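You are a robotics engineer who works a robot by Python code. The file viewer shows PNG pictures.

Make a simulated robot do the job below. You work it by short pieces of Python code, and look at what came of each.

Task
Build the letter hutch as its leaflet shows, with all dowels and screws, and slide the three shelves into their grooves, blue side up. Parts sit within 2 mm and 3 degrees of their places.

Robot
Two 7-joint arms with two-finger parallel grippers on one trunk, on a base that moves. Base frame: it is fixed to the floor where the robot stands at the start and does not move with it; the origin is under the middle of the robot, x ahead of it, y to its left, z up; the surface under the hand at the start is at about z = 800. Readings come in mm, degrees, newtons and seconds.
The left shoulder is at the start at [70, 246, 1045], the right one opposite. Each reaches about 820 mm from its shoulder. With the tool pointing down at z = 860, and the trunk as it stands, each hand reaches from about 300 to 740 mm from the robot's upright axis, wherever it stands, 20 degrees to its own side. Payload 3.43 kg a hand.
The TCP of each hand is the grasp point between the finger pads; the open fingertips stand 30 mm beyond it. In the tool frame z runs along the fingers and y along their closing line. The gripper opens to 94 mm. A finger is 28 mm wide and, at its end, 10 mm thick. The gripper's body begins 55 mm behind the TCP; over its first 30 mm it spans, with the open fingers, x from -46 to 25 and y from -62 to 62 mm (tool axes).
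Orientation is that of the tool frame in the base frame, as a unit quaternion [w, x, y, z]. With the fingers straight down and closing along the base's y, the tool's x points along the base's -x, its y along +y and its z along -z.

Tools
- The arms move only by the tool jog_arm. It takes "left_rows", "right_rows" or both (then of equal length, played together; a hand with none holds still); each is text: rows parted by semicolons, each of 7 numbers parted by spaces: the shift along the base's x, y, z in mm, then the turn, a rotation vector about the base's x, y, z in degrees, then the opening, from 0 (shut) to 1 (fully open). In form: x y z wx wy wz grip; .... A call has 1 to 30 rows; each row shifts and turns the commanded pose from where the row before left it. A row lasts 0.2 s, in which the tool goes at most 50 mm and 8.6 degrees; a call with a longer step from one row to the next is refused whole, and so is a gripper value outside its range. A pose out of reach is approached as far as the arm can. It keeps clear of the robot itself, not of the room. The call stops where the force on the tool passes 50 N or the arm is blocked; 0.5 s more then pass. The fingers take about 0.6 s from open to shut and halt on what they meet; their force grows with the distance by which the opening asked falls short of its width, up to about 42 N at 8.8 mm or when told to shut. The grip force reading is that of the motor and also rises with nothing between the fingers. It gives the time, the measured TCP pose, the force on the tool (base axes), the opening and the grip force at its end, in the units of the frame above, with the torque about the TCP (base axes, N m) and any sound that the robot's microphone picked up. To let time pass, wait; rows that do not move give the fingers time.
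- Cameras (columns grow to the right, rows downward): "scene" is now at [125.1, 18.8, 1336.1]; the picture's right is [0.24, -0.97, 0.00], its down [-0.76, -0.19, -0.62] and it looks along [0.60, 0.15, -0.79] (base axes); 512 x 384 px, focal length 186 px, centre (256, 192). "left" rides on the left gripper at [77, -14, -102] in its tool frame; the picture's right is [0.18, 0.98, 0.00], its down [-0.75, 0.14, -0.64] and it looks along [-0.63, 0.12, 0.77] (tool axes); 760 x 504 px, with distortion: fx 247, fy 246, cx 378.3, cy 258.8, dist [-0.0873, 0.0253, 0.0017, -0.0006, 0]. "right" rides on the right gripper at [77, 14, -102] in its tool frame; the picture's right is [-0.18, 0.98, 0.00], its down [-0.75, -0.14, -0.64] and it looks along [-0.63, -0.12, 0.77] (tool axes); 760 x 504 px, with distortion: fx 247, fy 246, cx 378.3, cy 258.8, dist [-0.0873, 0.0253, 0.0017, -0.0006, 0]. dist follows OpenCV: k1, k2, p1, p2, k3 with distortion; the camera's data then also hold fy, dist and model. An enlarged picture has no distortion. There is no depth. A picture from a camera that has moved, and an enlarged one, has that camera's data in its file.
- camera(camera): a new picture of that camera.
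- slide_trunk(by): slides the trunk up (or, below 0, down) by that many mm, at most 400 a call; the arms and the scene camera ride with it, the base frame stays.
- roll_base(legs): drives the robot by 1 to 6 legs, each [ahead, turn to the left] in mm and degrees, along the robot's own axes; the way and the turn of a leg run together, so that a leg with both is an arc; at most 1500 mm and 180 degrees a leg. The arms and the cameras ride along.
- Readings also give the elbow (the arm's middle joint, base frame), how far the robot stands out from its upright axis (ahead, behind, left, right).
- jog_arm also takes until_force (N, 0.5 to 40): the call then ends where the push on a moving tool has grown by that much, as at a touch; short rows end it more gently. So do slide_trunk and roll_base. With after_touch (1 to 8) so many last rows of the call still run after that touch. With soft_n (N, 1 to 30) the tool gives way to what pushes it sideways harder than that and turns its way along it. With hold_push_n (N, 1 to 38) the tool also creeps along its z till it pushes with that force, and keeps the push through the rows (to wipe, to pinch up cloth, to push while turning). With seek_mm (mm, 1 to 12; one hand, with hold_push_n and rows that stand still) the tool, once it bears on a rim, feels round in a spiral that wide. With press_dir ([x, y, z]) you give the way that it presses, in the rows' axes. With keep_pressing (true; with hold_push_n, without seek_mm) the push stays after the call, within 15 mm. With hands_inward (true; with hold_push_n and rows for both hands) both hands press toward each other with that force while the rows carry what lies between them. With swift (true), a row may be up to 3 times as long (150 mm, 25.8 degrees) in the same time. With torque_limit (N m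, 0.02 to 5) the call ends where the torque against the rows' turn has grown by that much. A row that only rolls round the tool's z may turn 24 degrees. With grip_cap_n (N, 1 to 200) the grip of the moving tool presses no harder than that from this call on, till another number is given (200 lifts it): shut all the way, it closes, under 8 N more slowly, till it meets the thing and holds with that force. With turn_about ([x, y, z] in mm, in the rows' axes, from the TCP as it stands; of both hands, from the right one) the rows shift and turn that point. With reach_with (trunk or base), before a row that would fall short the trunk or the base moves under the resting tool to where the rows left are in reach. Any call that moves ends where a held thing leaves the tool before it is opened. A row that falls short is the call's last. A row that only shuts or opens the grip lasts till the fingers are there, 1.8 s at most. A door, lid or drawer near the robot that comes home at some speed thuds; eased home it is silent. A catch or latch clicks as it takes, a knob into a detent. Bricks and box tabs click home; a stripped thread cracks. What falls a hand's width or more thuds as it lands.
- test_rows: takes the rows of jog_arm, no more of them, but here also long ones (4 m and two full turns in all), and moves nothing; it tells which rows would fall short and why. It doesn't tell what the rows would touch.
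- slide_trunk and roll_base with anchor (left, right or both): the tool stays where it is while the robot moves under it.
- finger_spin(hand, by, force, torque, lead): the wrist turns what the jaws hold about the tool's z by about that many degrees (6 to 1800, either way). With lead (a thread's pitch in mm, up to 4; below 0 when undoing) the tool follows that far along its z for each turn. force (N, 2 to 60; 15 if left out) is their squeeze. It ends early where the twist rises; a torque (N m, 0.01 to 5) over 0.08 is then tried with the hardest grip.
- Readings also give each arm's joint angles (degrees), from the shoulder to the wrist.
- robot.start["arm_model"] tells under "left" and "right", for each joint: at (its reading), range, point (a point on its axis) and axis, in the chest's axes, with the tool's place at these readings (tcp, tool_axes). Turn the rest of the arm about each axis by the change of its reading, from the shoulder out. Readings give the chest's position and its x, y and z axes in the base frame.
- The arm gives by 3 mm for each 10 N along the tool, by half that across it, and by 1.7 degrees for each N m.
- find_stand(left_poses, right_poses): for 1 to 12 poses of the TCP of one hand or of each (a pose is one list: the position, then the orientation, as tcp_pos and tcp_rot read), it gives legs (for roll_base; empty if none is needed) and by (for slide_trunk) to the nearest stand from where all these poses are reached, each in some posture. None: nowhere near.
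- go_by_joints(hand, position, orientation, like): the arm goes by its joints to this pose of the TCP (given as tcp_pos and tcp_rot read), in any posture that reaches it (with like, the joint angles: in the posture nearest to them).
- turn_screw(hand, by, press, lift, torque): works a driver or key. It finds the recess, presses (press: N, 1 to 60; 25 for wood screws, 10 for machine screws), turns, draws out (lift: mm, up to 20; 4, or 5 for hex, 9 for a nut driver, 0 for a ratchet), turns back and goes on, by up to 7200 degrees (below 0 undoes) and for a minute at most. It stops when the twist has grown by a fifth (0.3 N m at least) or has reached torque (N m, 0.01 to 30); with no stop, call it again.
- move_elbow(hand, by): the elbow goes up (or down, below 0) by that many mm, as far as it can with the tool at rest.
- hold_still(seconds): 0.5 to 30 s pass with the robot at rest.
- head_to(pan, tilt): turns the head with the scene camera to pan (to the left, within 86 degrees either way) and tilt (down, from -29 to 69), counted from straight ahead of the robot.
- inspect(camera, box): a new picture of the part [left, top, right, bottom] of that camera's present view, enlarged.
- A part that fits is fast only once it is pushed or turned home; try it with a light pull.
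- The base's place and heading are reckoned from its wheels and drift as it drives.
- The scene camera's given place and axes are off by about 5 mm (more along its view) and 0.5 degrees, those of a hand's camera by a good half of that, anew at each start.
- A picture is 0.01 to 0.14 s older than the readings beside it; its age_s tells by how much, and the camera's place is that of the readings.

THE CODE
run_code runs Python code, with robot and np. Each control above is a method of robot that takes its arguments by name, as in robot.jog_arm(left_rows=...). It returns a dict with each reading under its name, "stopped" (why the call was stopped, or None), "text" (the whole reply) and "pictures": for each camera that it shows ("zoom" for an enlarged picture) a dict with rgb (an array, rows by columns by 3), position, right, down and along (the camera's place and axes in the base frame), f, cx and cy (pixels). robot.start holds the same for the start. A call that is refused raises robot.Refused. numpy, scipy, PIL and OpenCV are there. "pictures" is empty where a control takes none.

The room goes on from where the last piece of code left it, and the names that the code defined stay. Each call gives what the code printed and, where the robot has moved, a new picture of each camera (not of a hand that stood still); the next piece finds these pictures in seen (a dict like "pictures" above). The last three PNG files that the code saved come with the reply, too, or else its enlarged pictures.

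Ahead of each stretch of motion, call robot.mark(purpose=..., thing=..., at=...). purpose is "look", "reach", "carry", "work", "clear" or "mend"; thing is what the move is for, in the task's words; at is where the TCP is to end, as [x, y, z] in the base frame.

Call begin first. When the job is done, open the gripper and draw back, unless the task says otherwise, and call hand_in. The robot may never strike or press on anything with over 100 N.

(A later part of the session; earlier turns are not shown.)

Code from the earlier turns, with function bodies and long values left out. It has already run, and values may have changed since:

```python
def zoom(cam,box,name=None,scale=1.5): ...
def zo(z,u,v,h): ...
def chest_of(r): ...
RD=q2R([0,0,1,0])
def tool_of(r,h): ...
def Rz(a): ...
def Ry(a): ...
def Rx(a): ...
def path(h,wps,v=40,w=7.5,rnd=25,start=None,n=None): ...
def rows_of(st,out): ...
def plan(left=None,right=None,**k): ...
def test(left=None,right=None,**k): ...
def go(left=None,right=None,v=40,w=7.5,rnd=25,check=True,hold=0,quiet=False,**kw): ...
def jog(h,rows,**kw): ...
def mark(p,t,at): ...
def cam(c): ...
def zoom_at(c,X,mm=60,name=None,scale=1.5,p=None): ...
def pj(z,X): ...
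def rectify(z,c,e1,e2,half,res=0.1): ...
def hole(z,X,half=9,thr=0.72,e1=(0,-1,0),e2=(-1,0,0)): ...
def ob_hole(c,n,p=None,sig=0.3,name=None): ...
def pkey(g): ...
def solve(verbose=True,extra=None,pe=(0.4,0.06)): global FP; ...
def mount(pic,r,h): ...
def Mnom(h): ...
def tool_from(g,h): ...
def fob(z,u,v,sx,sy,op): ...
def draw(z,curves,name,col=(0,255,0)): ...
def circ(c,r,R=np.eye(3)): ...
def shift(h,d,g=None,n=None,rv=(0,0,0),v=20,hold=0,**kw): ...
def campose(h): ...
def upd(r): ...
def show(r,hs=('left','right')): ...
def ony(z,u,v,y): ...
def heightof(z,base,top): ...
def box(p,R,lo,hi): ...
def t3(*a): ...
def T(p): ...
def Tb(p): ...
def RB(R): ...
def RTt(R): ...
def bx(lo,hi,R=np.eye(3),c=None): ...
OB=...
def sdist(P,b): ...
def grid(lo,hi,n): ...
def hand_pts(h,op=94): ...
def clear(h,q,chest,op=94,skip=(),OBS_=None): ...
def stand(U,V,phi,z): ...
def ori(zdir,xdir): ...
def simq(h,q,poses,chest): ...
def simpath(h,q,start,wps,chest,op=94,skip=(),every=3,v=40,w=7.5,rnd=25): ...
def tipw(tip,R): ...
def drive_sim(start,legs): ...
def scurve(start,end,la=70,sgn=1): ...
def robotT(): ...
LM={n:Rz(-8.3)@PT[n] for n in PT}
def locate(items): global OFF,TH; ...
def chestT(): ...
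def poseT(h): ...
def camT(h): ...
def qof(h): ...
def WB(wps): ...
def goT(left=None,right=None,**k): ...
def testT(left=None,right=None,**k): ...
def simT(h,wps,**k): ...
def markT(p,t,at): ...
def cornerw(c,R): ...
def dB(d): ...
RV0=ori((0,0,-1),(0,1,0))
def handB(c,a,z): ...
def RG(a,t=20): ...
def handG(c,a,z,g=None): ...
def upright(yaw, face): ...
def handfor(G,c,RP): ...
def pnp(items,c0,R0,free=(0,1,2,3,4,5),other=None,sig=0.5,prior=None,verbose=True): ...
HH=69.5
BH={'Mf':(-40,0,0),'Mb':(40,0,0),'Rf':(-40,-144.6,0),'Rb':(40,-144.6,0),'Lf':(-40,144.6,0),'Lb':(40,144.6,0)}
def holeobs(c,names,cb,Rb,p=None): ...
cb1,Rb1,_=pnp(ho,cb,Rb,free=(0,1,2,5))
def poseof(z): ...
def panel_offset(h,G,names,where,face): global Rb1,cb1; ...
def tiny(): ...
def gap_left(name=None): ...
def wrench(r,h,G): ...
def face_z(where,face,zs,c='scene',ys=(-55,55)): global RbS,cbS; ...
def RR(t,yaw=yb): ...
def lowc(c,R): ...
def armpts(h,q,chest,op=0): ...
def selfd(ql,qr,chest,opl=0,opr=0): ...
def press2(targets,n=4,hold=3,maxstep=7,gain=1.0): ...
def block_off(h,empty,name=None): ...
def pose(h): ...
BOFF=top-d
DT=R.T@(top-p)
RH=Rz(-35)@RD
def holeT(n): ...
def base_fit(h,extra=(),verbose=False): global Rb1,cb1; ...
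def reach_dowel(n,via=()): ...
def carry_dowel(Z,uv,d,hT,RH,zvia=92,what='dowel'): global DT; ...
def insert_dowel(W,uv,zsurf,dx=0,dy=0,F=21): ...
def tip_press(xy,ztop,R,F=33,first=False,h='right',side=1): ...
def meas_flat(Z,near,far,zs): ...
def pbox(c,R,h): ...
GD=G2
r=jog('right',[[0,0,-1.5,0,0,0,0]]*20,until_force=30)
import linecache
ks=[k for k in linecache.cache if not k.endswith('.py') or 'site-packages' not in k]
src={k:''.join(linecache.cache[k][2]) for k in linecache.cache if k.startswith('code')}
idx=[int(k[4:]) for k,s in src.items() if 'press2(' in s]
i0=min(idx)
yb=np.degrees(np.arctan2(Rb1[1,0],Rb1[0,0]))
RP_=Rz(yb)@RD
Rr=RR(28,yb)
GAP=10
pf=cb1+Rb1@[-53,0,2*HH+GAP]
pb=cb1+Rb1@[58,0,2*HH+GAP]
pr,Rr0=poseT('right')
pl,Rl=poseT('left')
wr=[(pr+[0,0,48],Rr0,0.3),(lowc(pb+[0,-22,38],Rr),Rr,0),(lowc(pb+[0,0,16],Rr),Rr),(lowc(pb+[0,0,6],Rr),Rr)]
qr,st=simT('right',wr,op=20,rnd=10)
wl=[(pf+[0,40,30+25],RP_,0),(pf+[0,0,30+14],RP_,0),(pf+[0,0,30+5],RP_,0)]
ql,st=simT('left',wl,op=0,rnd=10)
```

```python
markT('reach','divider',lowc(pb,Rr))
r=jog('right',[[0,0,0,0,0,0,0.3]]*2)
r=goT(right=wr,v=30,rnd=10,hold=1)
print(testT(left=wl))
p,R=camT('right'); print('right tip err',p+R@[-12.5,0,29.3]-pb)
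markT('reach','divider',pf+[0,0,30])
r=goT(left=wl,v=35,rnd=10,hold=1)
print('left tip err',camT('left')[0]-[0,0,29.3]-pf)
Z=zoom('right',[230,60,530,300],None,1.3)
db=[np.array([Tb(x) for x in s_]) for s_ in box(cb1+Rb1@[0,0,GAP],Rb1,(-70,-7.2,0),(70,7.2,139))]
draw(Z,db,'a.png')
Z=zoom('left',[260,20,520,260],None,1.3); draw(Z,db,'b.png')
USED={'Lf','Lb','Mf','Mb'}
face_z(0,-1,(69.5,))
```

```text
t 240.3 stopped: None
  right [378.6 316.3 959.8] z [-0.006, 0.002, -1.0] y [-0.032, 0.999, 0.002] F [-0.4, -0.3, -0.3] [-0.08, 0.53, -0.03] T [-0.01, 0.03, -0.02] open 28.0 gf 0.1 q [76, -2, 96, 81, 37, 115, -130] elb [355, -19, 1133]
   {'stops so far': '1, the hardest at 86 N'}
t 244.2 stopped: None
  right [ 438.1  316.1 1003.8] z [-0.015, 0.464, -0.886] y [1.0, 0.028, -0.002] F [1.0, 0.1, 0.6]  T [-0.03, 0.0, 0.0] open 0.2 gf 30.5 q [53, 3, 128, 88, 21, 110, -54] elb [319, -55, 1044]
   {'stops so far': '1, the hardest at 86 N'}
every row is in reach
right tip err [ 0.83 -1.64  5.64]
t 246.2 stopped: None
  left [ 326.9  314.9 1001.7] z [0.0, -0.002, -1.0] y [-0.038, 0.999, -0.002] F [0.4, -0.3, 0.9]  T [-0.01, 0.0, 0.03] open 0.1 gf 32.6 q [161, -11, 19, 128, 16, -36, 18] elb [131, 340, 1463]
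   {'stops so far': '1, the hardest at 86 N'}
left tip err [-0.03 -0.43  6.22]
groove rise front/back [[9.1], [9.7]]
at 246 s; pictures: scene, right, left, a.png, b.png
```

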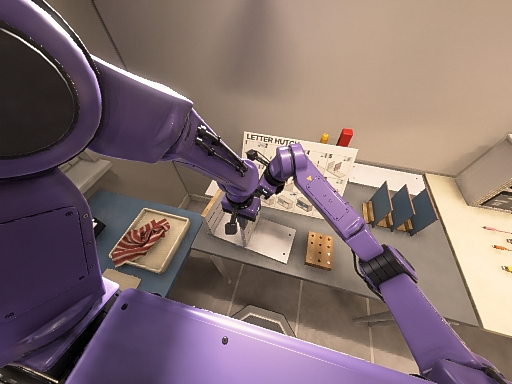

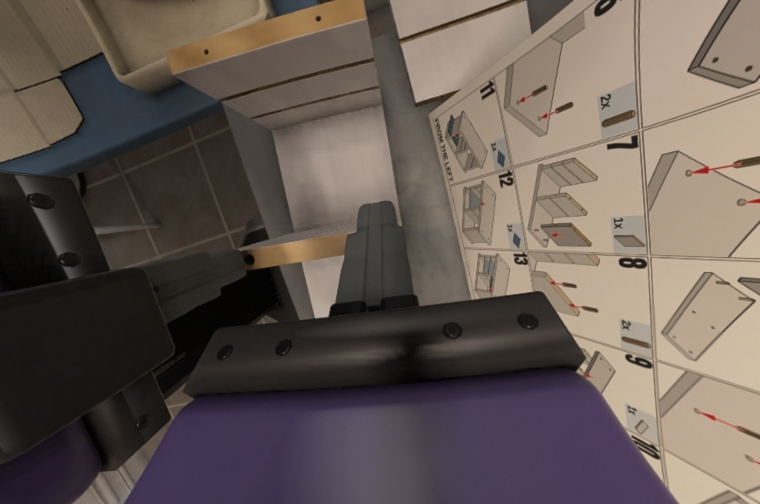

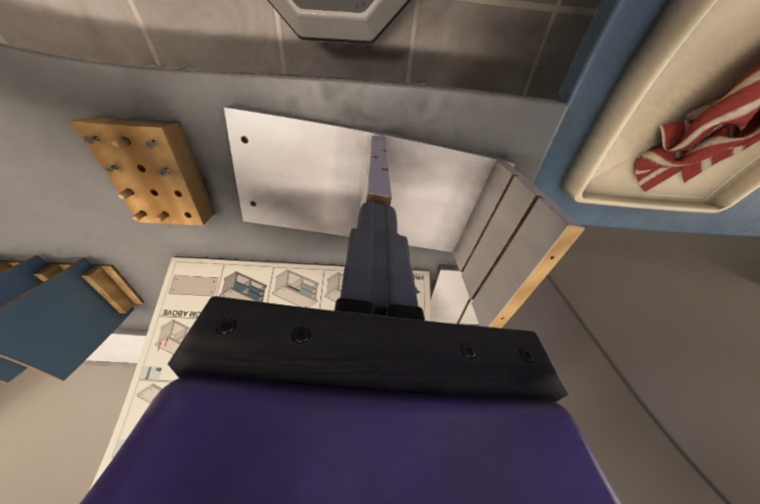

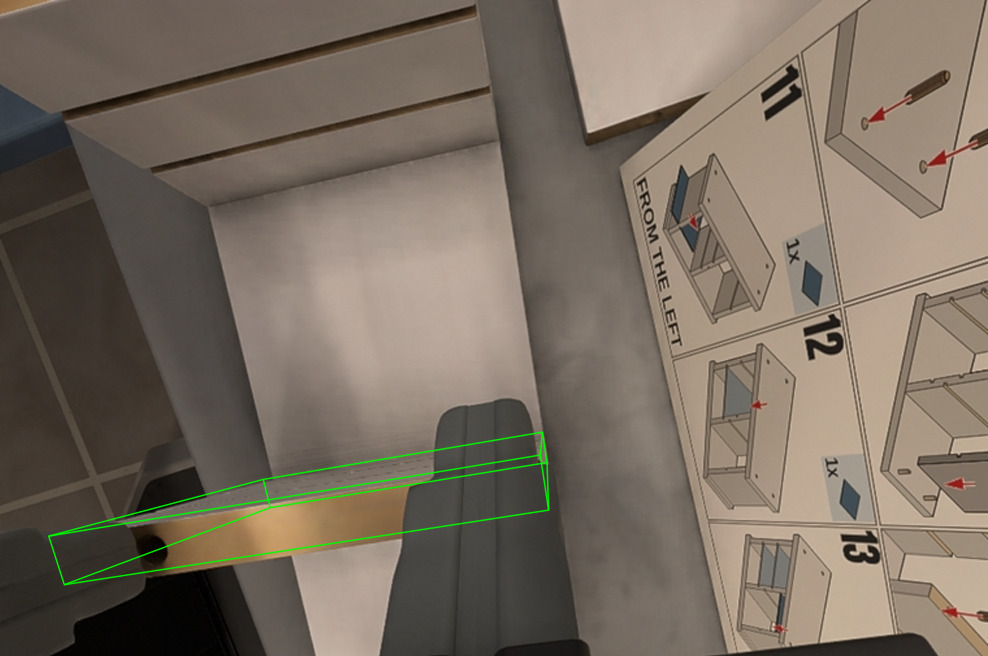

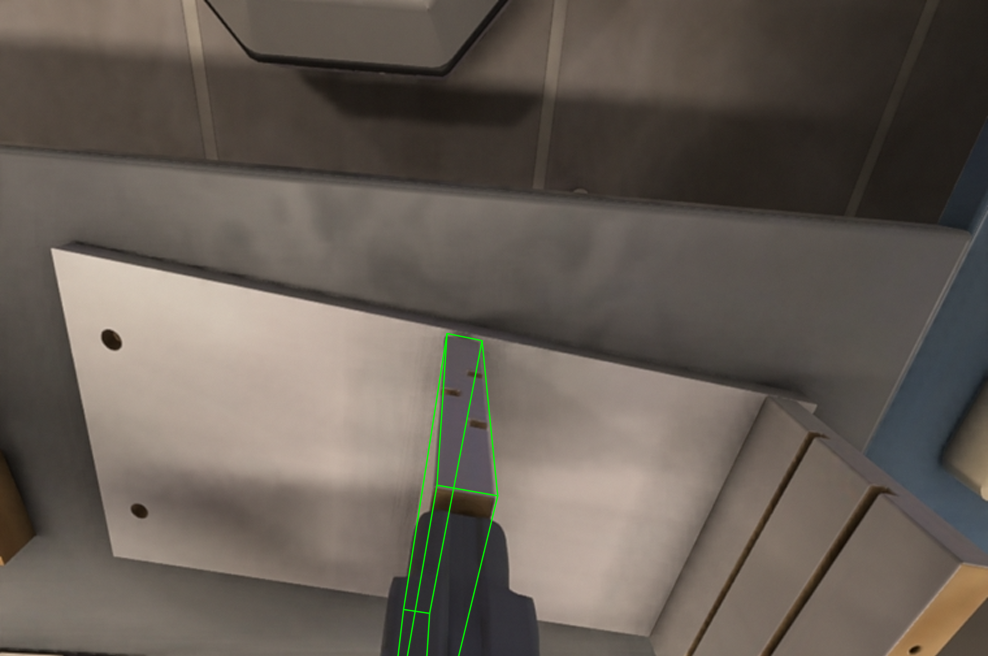

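```python
markT('work','divider',pf+[0,0,30-GAP])
r=shift('right',dB([-1.0,1.8,-3]),n=1)
r=shift('right',[0,0,-10],n=5,until_force=3)
r=shift('left',[0,0,-12],n=6,until_force=3)
for Ft in (18,30,37,41):
    r=press2({'left':Ft,'right':Ft-1},hold=2)
    if r['stopped']: break
face_z(0,-1,(69.5,)); tiny()
```

```text
t 246.8 stopped: None
  right [ 437.6  319.3 1000.8] z [-0.016, 0.462, -0.886] y [1.0, 0.03, -0.003] F [0.0, 0.2, 0.0]  T [0.01, 0.01, -0.02] open 0.2 gf 30.4 q [53, 3, 127, 88, 21, 109, -54] elb [320, -54, 1041]
   {'stops so far': '1, the hardest at 86 N'}
t 247.9 stopped: stopped in row 3 (right hand): the force on the tool changed by as much as was asked; the commanded pose now lies on the row's line, as far along as the tool got
  right [437.3 318.2 998.5] z [-0.016, 0.462, -0.886] y [1.0, 0.03, -0.003] F [-0.2, 0.2, -0.3]  T [-0.01, 0.0, -0.02] open 0.2 gf 30.3 q [53, 3, 127, 88, 21, 109, -54] elb [319, -53, 1039]
   {'stops so far': '1, the hardest at 86 N'}
t 249.3 stopped: stopped in row 5 (left hand): the force on the tool changed by as much as was asked; the commanded pose now lies on the row's line, as far along as the tool got
  left [326.  315.8 996. ] z [0.002, -0.002, -1.0] y [-0.038, 0.999, -0.002] F [0.3, -0.2, 1.0]  T [-0.01, 0.06, 0.01] open 0.1 gf 32.9 q [160, -11, 19, 128, 16, -35, 17] elb [136, 339, 1461]
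   {'stops so far': '1, the hardest at 86 N'}
 {'left': ([1.2, 2.8, 15.5], 995.9), 'right': ([0.9, -1.5, 10.1], 999.7)}
 {'left': ([-1.5, 2.5, 22.3], 994.6), 'right': ([5.3, -1.7, 15.5], 997.5)}
 {'left': ([3.4, 4.0, 27.7], 991.8), 'right': ([1.9, -3.3, 21.9], 995.2)}
 {'left': ([2.9, 2.5, 31.8], 989.6), 'right': ([2.8, -4.8, 29.1], 993.2)}
groove rise front/back [[3.6], [2.2]]
at 255 s; pictures: scene, right, left, t.png
```

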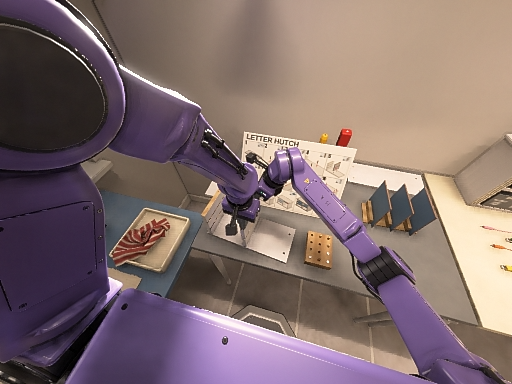

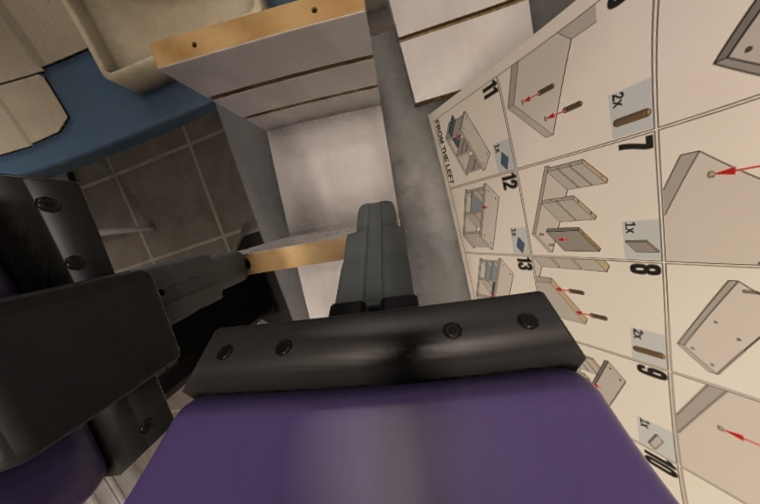

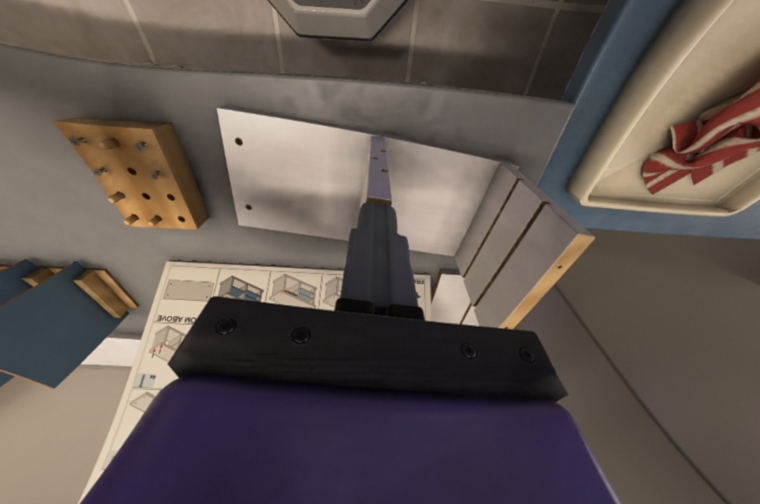

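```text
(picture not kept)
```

```python
for Ft in (44,44,44):
    r=press2({'left':Ft,'right':Ft-1},hold=2)
    o=face_z(0,-1,(69.5,))
    if r['stopped'] or r['left_mean force'][2]+r['right_mean force'][2]>82: break
M2=zoom_at('scene',Tb(cb1+Rb1@[-40,0,10]),70,'b.png',1.5)
```

```text
{'left': ([0.1, 1.4, 38.3], 987.4), 'right': ([3.7, -2.4, 29.5], 992.1)}
groove rise front/back [[2.1], [3.0]]
 {'left': ([2.4, 2.1, 39.2], 987.4), 'right': ([1.5, -3.6, 33.9], 989.6)}
groove rise front/back [[0.8], [3.5]]
 {'left': ([2.8, 1.8, 39.6], 986.3), 'right': ([1.8, -3.6, 37.3], 989.6)}
groove rise front/back [[-0.2], [3.2]]
at 258 s; pictures: scene, right, left, b.png
```

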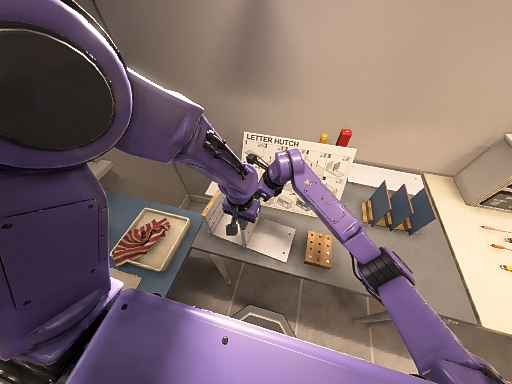

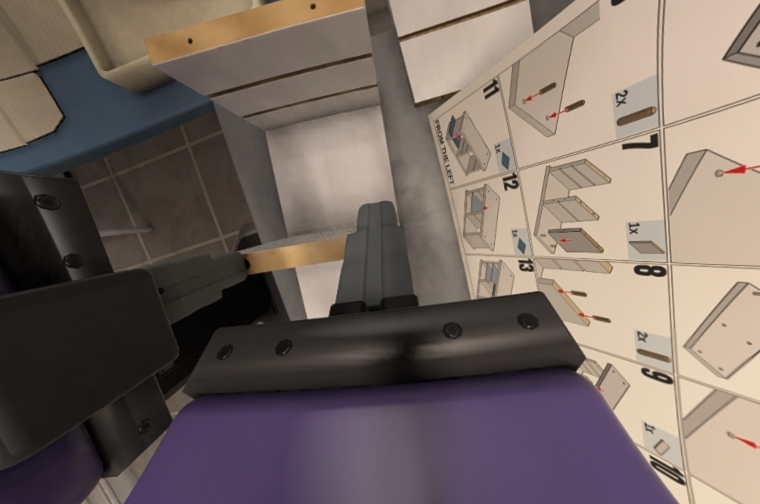

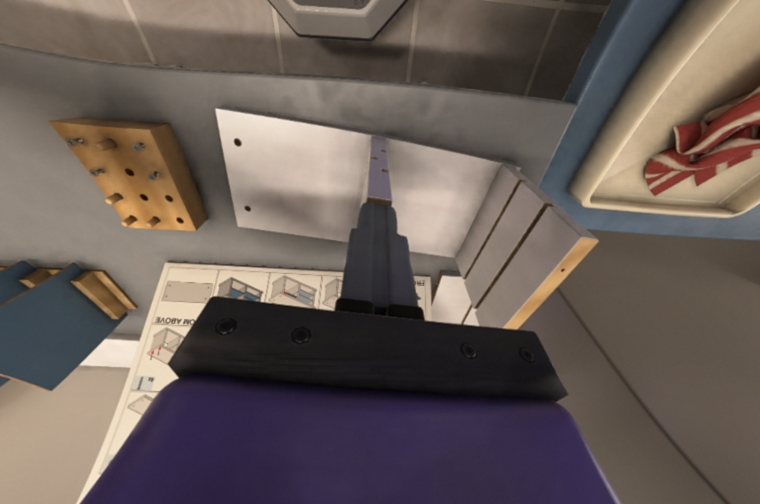

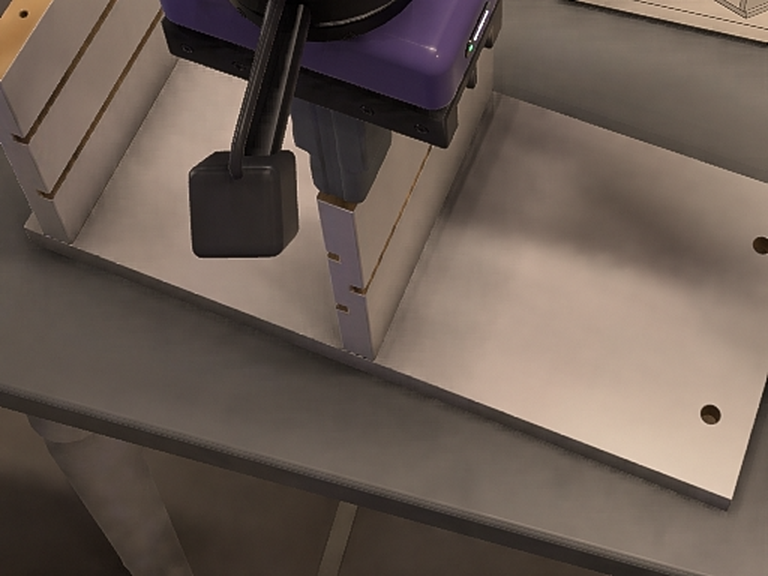

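```python
for Ft in (46,45):
    r=press2({'left':Ft,'right':Ft},hold=3)
    if r['stopped'] or r['left_mean force'][2]+r['right_mean force'][2]>84: break
M2=zoom_at('scene',Tb(cb1+Rb1@[-62,0,5]),30,'b.png',1.5)
M3=zoom_at('left',Tb(cb1+Rb1@[-70,0,5]),30,'a.png',1.2)
```

```text
{'left': ([1.9, -1.1, 42.3], 985.7), 'right': ([0.8, -2.6, 39.0], 988.7)}
 {'left': ([2.8, -0.6, 44.2], 985.7), 'right': ([1.6, -3.0, 43.1], 988.0)}
at 261 s; pictures: scene, b.png, a.png
```

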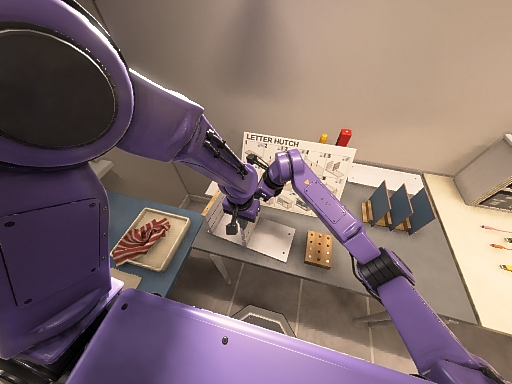

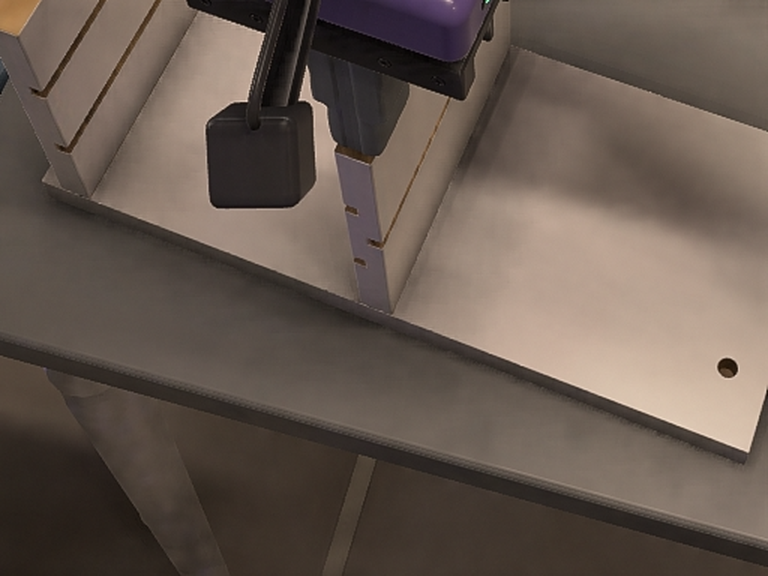

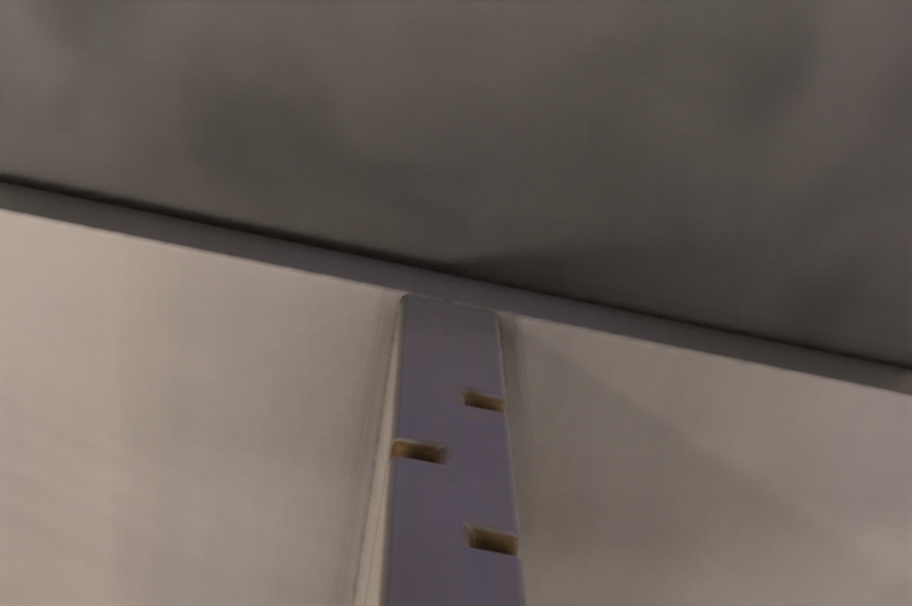

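```python
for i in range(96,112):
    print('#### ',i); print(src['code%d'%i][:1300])
tiny()
```

```text
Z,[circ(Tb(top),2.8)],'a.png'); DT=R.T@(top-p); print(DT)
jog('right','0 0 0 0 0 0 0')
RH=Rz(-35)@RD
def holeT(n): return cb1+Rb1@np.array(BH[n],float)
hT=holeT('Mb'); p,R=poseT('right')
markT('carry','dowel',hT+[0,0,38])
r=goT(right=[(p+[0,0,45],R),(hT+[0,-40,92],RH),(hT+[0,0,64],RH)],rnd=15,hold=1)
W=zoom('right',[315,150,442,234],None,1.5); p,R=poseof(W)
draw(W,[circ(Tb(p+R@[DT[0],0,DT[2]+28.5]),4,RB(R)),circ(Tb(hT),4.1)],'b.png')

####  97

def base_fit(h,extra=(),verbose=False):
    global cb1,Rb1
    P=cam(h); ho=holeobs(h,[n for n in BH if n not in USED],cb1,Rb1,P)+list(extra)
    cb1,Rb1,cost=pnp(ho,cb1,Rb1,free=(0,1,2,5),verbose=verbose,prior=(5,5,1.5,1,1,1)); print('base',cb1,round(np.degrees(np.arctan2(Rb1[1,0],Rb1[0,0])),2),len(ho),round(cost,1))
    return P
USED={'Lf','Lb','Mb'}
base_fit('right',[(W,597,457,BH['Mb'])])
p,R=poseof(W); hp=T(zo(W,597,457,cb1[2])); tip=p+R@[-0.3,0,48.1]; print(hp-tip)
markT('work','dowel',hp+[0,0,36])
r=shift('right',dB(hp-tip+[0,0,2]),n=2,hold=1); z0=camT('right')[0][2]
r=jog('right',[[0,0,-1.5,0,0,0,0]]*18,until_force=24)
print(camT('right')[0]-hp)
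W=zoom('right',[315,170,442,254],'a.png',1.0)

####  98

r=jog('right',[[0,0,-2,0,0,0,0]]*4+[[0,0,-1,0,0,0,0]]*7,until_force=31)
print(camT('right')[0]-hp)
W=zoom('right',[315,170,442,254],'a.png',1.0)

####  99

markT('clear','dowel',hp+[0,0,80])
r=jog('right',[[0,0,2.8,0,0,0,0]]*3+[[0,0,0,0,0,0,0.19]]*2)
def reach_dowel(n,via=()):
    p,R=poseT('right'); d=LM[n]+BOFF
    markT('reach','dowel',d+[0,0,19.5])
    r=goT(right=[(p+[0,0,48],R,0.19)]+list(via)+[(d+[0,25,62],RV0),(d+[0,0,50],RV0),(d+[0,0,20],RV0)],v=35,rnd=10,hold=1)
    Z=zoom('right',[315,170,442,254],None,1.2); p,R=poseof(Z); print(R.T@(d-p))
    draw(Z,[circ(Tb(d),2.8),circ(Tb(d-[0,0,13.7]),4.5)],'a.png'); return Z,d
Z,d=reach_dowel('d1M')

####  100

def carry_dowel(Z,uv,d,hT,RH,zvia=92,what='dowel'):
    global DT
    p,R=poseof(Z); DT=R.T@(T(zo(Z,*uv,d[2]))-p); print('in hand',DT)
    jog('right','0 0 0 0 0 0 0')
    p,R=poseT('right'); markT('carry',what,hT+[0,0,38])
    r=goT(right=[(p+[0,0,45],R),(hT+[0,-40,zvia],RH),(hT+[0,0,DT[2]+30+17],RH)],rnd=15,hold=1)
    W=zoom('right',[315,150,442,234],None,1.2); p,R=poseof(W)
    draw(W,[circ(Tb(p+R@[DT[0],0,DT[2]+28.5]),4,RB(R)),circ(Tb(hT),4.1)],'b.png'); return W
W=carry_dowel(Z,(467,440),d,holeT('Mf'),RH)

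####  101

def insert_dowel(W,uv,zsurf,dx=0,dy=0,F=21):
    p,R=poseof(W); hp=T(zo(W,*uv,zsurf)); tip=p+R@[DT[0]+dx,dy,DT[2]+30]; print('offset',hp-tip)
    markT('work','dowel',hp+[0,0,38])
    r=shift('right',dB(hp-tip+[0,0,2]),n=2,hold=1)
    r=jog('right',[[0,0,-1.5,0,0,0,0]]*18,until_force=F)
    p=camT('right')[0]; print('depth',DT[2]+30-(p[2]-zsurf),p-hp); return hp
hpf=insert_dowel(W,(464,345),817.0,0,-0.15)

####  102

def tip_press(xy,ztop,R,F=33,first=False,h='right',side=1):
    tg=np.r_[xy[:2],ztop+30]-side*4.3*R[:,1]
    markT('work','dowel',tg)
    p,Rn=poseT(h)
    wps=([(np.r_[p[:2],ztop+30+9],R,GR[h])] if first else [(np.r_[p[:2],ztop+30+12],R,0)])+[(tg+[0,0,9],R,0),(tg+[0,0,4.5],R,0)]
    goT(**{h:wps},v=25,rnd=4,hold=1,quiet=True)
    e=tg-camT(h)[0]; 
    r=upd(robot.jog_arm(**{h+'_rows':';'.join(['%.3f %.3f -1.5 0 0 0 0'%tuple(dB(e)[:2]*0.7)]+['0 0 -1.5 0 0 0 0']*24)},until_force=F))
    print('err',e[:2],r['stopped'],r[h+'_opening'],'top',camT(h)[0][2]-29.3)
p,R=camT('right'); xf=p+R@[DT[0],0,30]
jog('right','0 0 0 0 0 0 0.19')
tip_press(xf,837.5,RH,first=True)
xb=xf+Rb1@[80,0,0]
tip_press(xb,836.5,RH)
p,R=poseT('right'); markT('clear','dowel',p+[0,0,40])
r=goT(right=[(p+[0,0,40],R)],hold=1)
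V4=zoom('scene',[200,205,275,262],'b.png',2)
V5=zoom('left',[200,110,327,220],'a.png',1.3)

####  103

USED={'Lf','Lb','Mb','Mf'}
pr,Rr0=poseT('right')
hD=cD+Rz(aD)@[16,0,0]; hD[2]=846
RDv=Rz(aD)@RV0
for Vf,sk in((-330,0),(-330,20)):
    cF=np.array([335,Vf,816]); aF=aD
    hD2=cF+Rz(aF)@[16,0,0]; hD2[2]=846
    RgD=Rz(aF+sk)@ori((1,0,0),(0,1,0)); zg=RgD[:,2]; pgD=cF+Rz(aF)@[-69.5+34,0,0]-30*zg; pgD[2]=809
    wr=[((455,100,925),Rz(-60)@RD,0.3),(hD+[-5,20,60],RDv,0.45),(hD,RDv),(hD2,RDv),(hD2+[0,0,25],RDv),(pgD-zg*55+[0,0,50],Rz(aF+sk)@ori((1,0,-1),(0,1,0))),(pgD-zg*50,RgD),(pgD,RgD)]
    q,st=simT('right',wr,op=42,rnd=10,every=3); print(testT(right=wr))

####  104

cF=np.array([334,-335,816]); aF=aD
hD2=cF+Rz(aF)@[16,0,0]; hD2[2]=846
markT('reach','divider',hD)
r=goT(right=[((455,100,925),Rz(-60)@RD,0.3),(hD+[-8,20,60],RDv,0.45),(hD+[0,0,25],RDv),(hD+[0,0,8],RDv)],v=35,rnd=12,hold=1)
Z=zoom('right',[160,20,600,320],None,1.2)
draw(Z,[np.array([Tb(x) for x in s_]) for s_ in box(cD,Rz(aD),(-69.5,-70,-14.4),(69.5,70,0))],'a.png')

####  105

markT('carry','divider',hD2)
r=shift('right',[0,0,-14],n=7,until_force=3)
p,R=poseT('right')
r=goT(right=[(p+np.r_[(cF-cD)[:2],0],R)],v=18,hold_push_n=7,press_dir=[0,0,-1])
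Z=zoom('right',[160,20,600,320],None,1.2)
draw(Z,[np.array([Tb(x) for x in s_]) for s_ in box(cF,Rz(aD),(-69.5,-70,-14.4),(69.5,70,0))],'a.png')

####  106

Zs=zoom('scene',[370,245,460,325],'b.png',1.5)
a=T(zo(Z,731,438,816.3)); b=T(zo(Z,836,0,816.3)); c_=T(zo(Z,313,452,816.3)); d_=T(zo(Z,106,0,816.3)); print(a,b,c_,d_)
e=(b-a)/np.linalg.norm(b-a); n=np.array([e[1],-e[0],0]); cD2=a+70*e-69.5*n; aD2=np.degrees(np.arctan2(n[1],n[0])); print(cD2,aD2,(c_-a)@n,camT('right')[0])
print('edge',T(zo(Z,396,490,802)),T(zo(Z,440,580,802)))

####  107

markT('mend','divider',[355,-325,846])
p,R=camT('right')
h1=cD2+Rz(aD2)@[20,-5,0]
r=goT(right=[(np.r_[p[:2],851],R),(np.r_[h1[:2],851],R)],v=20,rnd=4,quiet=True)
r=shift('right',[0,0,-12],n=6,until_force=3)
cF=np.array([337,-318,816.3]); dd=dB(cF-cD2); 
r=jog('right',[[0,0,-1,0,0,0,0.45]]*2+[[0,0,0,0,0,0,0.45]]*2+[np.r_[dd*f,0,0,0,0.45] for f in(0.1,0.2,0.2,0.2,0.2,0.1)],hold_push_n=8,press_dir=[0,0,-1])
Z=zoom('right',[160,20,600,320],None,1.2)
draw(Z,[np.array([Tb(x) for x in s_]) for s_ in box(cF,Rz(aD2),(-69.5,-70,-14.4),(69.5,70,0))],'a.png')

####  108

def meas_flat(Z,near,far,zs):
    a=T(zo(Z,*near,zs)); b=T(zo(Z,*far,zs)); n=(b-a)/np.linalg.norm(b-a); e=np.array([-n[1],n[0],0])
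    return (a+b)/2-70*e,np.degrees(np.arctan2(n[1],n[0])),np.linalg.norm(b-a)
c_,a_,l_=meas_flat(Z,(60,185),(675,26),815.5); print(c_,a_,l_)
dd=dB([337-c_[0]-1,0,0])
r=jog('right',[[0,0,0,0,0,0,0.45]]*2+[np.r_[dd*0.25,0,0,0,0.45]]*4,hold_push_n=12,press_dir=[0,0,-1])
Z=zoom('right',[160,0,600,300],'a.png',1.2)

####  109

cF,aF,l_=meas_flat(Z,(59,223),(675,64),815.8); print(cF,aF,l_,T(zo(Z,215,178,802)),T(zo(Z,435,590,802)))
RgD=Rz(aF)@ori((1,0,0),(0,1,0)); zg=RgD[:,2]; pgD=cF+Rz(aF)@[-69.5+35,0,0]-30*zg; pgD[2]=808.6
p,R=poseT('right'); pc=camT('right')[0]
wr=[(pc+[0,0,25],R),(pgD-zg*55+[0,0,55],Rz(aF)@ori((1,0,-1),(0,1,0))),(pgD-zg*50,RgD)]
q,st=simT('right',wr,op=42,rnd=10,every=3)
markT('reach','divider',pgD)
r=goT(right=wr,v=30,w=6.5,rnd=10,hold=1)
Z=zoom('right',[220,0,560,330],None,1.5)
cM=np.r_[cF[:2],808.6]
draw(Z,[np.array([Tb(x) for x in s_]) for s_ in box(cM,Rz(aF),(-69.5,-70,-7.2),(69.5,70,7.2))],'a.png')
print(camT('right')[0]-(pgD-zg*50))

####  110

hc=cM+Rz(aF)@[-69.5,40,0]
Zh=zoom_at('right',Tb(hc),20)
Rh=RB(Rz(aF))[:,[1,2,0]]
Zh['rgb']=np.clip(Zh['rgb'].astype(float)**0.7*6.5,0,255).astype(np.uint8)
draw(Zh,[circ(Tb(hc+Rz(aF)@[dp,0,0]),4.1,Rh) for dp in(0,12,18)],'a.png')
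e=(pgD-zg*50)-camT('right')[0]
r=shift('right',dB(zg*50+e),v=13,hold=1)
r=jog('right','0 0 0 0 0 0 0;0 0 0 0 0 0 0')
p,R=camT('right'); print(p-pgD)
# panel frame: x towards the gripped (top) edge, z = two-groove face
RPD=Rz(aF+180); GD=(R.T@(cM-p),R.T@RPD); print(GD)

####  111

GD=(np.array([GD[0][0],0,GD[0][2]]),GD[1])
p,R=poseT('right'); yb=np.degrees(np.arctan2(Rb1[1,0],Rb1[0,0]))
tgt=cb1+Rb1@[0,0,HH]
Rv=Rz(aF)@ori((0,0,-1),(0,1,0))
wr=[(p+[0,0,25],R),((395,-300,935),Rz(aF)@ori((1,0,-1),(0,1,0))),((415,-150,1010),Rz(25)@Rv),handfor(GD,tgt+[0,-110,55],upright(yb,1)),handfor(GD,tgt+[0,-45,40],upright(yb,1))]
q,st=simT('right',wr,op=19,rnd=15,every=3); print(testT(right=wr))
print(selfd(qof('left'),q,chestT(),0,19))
at 261 s; pictures: t.png
```

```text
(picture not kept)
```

```python
OB['D']=bx((-70,-8,0),(70,8,140),Rb1,cb1+Rb1@[0,0,70])
pl,Rl=poseT('left'); markT('clear','divider',pl+[0,0,40])
r=upd(robot.jog_arm(left_rows=';'.join(['0 0 4.5 0 0 0 0']*4),right_rows=';'.join(['0 -0.9 4.2 0 0 0 0']*4))); show(r)
pl,Rl=poseT('left'); pr,Rr0=poseT('right'); print(pl,pr)
d=LM['d3M']+BOFF
markT('reach','dowel',d+[0,0,19.5])
wr=[(pr+[0,-10,25],Rr0),((472,130,1005),RR(12),0.19),(d+[0,25,62],RV0),(d+[0,0,50],RV0),(d+[0,0,20],RV0)]
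r=goT(left=[(pl+[-3,15,35],Rl),((385,430,1035),Rl)],right=wr,v=35,rnd=12,hold=1)
Z=zoom('right',[315,170,442,254],None,1.2); p,R=poseof(Z); print(R.T@(d-p))
draw(Z,[circ(Tb(d),2.8),circ(Tb(d-[0,0,13.7]),4.5)],'a.png')
base_fit('left',verbose=True); base_fit('scene',verbose=True)
```

```text
t 263.4 stopped: None
  left [327.1 318.4 986.2] z [0.002, -0.002, -1.0] y [-0.036, 0.999, -0.002] F [-5.1, -0.6, 6.7]  T [-0.01, 0.14, 0.03] open 0.1 gf 33.2 q [158, -11, 18, 127, 15, -33, 16] elb [147, 341, 1452]
  right [438.2 318.  988.7] z [-0.016, 0.466, -0.884] y [0.999, 0.034, -0.0] F [-1.9, 0.7, 11.1]  T [0.01, 0.08, -0.01] open 0.2 gf 29.7 q [52, 4, 127, 87, 22, 107, -54] elb [317, -58, 1038]
   {'stops so far': '1, the hardest at 86 N'}
[371.2  262.32 983.18] [480.65 246.87 985.43]
t 266.9 stopped: None
  left [ 317.6  486.  1035.3] z [0.004, -0.002, -1.0] y [-0.036, 0.999, -0.002] F [-0.2, 0.0, -0.3]  T [0.04, 0.0, 0.02] open 0.1 gf 32.3 q [165, 6, -7, 127, 5, -44, 0] elb [96, 432, 1475]
  right [457.2  62.7 862. ] z [-0.003, -0.003, -1.0] y [0.99, 0.138, -0.003] F [-0.4, 0.0, 0.4]  T [0.0, 0.02, -0.01] open 17.9 gf 0.0 q [48, 39, 114, 103, 21, 114, -70] elb [293, -232, 1050]
   {'stops so far': '1, the hardest at 86 N'}
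[ 0.35 -3.59 15.56]
pnp [422.94 253.14 816.86] d [ 0.48 -0.74  0.36  0.    0.   -0.01] sd [0.4  0.81 0.85 0.18] other [] 
  res [-0.0, 0.1, 0.0, -0.1]
base [422.94 253.14 816.86] -6.32 2 0.1
pnp [423.07 253.89 816.91] d [ 0.12  0.75  0.05  0.    0.   -0.09] sd [1.18 0.34 1.44 0.39] other [] 
  res [0.1, -0.1, -0.1, 0.1]
base [423.07 253.89 816.91] -6.42 2 0.0
at 267 s; pictures: scene, right, left, a.png
```

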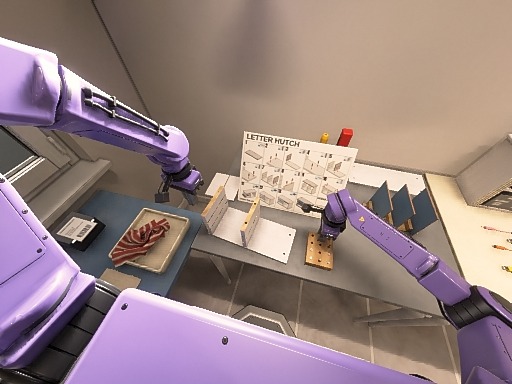

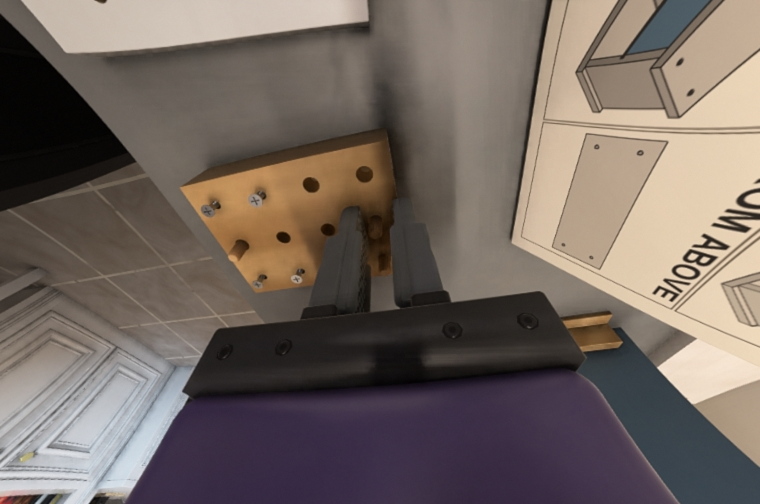

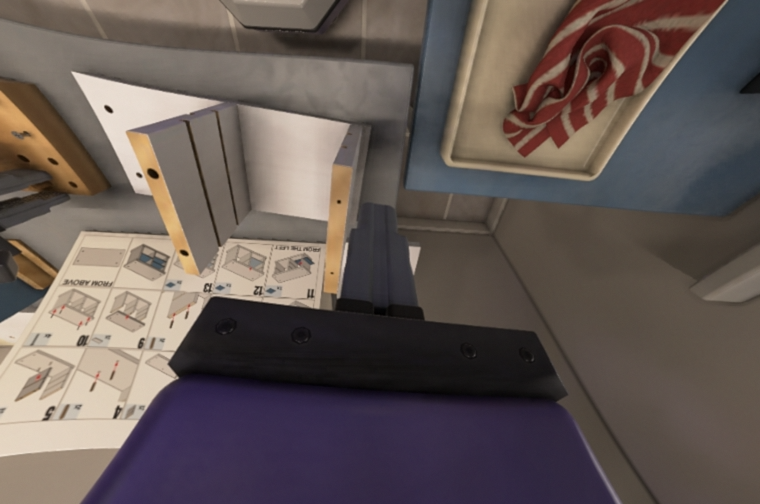

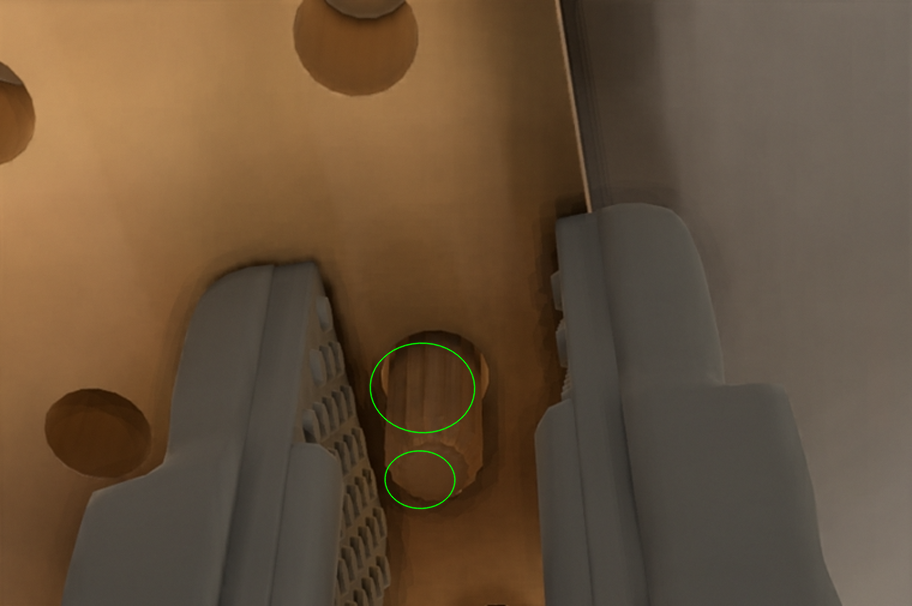

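```python
top=T(zo(Z,433,471,d[2])); e=top+[0,0,19.5]-p; print(e)
r=shift('right',dB(e),n=1,hold=1)
Z=zoom('right',[315,170,442,254],None,1.2); p,R=poseof(Z); print(R.T@(top-p))
uv=pj(Z,Tb(top))[0]; draw(Z,[circ(Tb(top),2.8)],'a.png')
cb1=np.array([423.0,253.5,816.9]); Rb1=Rz(-6.35)
W=carry_dowel(Z,uv,d,holeT('Rb'),RH,zvia=80)
```

```text
[-2.4   1.    3.94]
t 267.5 stopped: None
  right [452.9  63.9 866.2] z [-0.001, -0.004, -1.0] y [0.99, 0.138, -0.002] F [-0.9, -0.3, -0.1]  T [0.01, -0.01, 0.02] open 17.9 gf 0.1 q [49, 39, 114, 104, 21, 114, -70] elb [296, -231, 1055]
   {'stops so far': '1, the hardest at 86 N'}
[ 1.46  1.36 18.38]
in hand [ 1.46  1.36 18.38]
t 268.1 stopped: None
  right [452.9  64.  866.2] z [-0.001, -0.004, -1.0] y [0.99, 0.138, -0.002] F [-0.3, -1.1, 0.2] [-0.31, 0.14, 0.25] T [-0.03, 0.03, 0.02] open 6.0 gf 41.5 q [49, 39, 114, 104, 21, 114, -70] elb [296, -231, 1055]
   {'stops so far': '1, the hardest at 86 N'}
t 271.1 stopped: None
  right [425.4 176.3 884.7] z [-0.001, -0.004, -1.0] y [0.453, 0.892, -0.004] F [-0.6, -0.3, -0.3]  T [-0.03, 0.0, 0.01] open 6.0 gf 41.5 q [61, 23, 101, 96, 27, 112, -110] elb [339, -146, 1076]
   {'stops so far': '1, the hardest at 86 N'}
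at 271 s; pictures: scene, right, a.png, b.png
```

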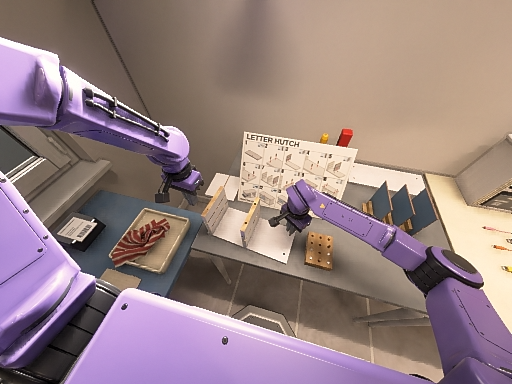

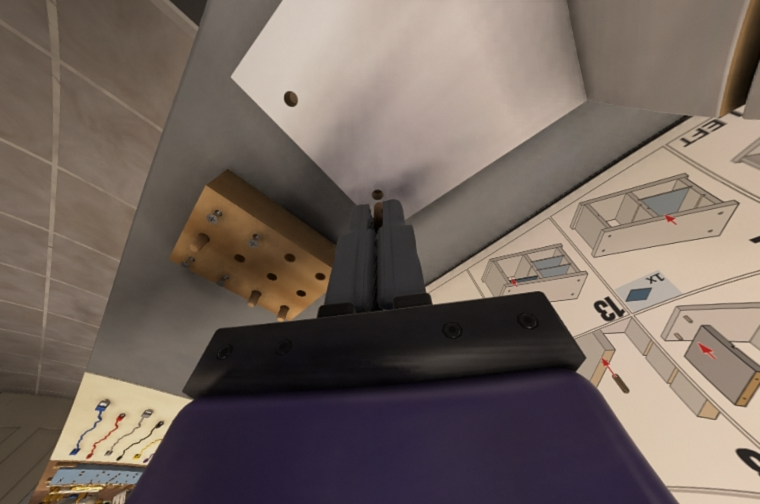

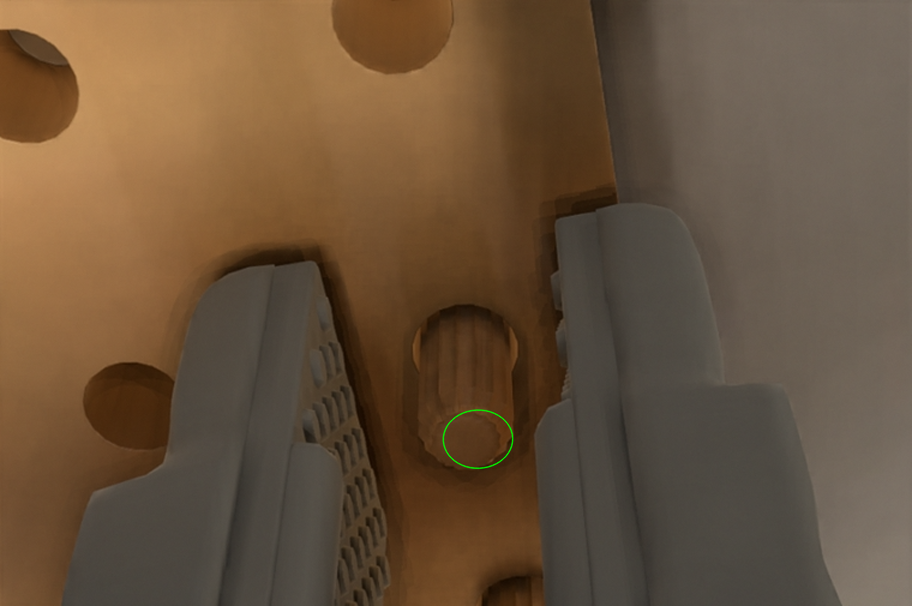

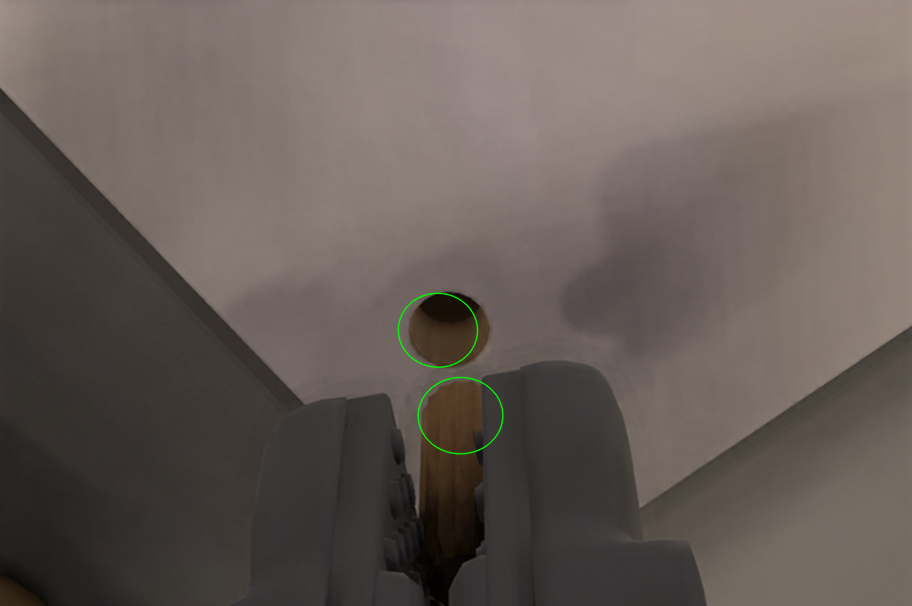

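```python
USED={'Lf','Lb','Mf','Mb','Rb'}
base_fit('right',[(W,450,329,BH['Rb'])],verbose=True)
hpb=insert_dowel(W,(450,329),cb1[2],-0.3,0); zb_=cb1[2]
p,R=camT('right'); xb=p+R@[DT[0]-0.3,0,30]
W=zoom('right',[315,170,442,254],'a.png',1.0)
```

```text
pnp [423.71 254.45 816.75] d [ 0.71  0.95 -0.15  0.    0.    0.04] sd [0.43 0.18 0.43 0.16] other [] 
  res [-0.0, -0.0, 0.0, 0.0]
base [423.71 254.45 816.75] -6.31 2 0.0
offset [ -0.67  -0.96 -18.2 ]
t 271.8 stopped: None
  right [427.5 173.8 867.4] z [-0.001, -0.004, -1.0] y [0.453, 0.892, -0.004] F [0.2, 0.1, 1.0]  T [-0.01, -0.02, 0.0] open 6.0 gf 42.0 q [60, 23, 101, 95, 26, 110, -110] elb [335, -147, 1070]
   {'stops so far': '1, the hardest at 86 N'}
t 275.4 stopped: stopped in row 16 (right hand): the force on the tool changed by as much as was asked; the commanded pose now lies on the row's line, as far along as the tool got
  right [425.7 174.1 855.1] z [-0.001, -0.006, -1.0] y [0.453, 0.892, -0.006] F [-0.3, -0.7, 2.4]  T [-0.02, 0.02, 0.02] open 6.0 gf 41.3 q [59, 23, 100, 94, 27, 109, -110] elb [334, -146, 1062]
   {'stops so far': '1, the hardest at 86 N'}
depth 9.185190525651493 [-0.97 -0.54 39.2 ]
at 275 s; pictures: scene, right, a.png
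```

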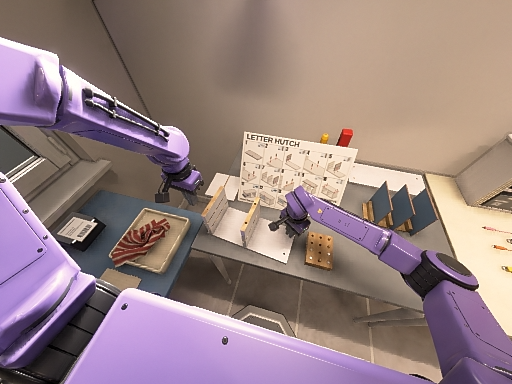

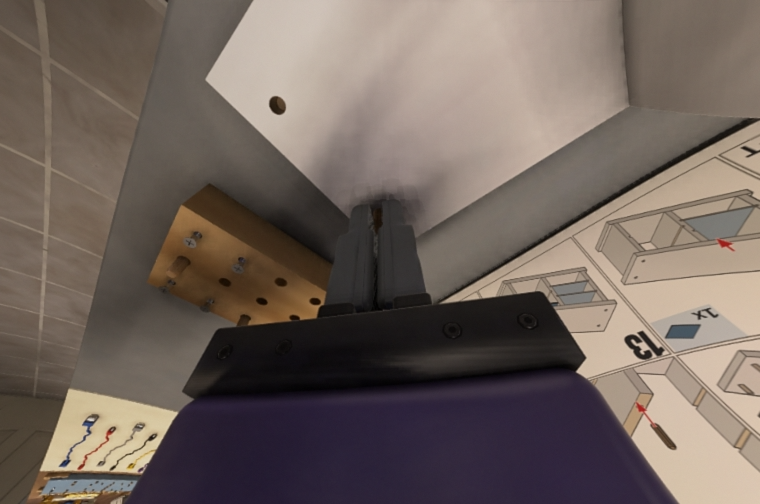

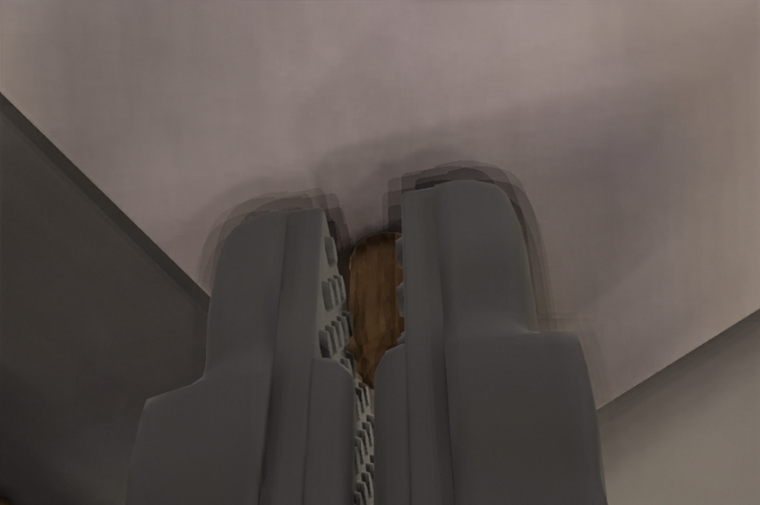

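```python
markT('clear','dowel',hpb+[0,0,80])
r=jog('right','0 0 0 0 0 0 0.19')
BOFF2=T(zo(Z,467,440,d[2]))-LM['d3M']; print(BOFF,BOFF2,top-LM['d3M'])
Z,d=reach_dowel('d0M')
```

```text
t 276.1 stopped: None
  right [426.1 174.7 854. ] z [-0.001, -0.006, -1.0] y [0.453, 0.892, -0.006] F [0.4, 0.3, 0.4] [0.1, -0.19, 0.78] T [-0.01, -0.04, -0.03] open 18.1 gf 0.0 q [59, 23, 100, 94, 27, 108, -110] elb [333, -144, 1063]
   {'stops so far': '1, the hardest at 86 N'}
[ 0.8  -0.55  0.  ] [1.12 0.25 0.  ] [2.   0.12 0.  ]
t 279.1 stopped: None
  right [365.   52.1 865.1] z [0.0, 0.0, -1.0] y [0.989, 0.145, 0.0] F [0.1, -0.4, -0.7]  T [0.06, 0.03, -0.02] open 18.1 gf 0.1 q [41, 47, 113, 123, 18, 115, -60] elb [263, -268, 1048]
   {'stops so far': '1, the hardest at 86 N'}
[-0.43  2.01 19.55]
at 279 s; pictures: scene, right, a.png
```

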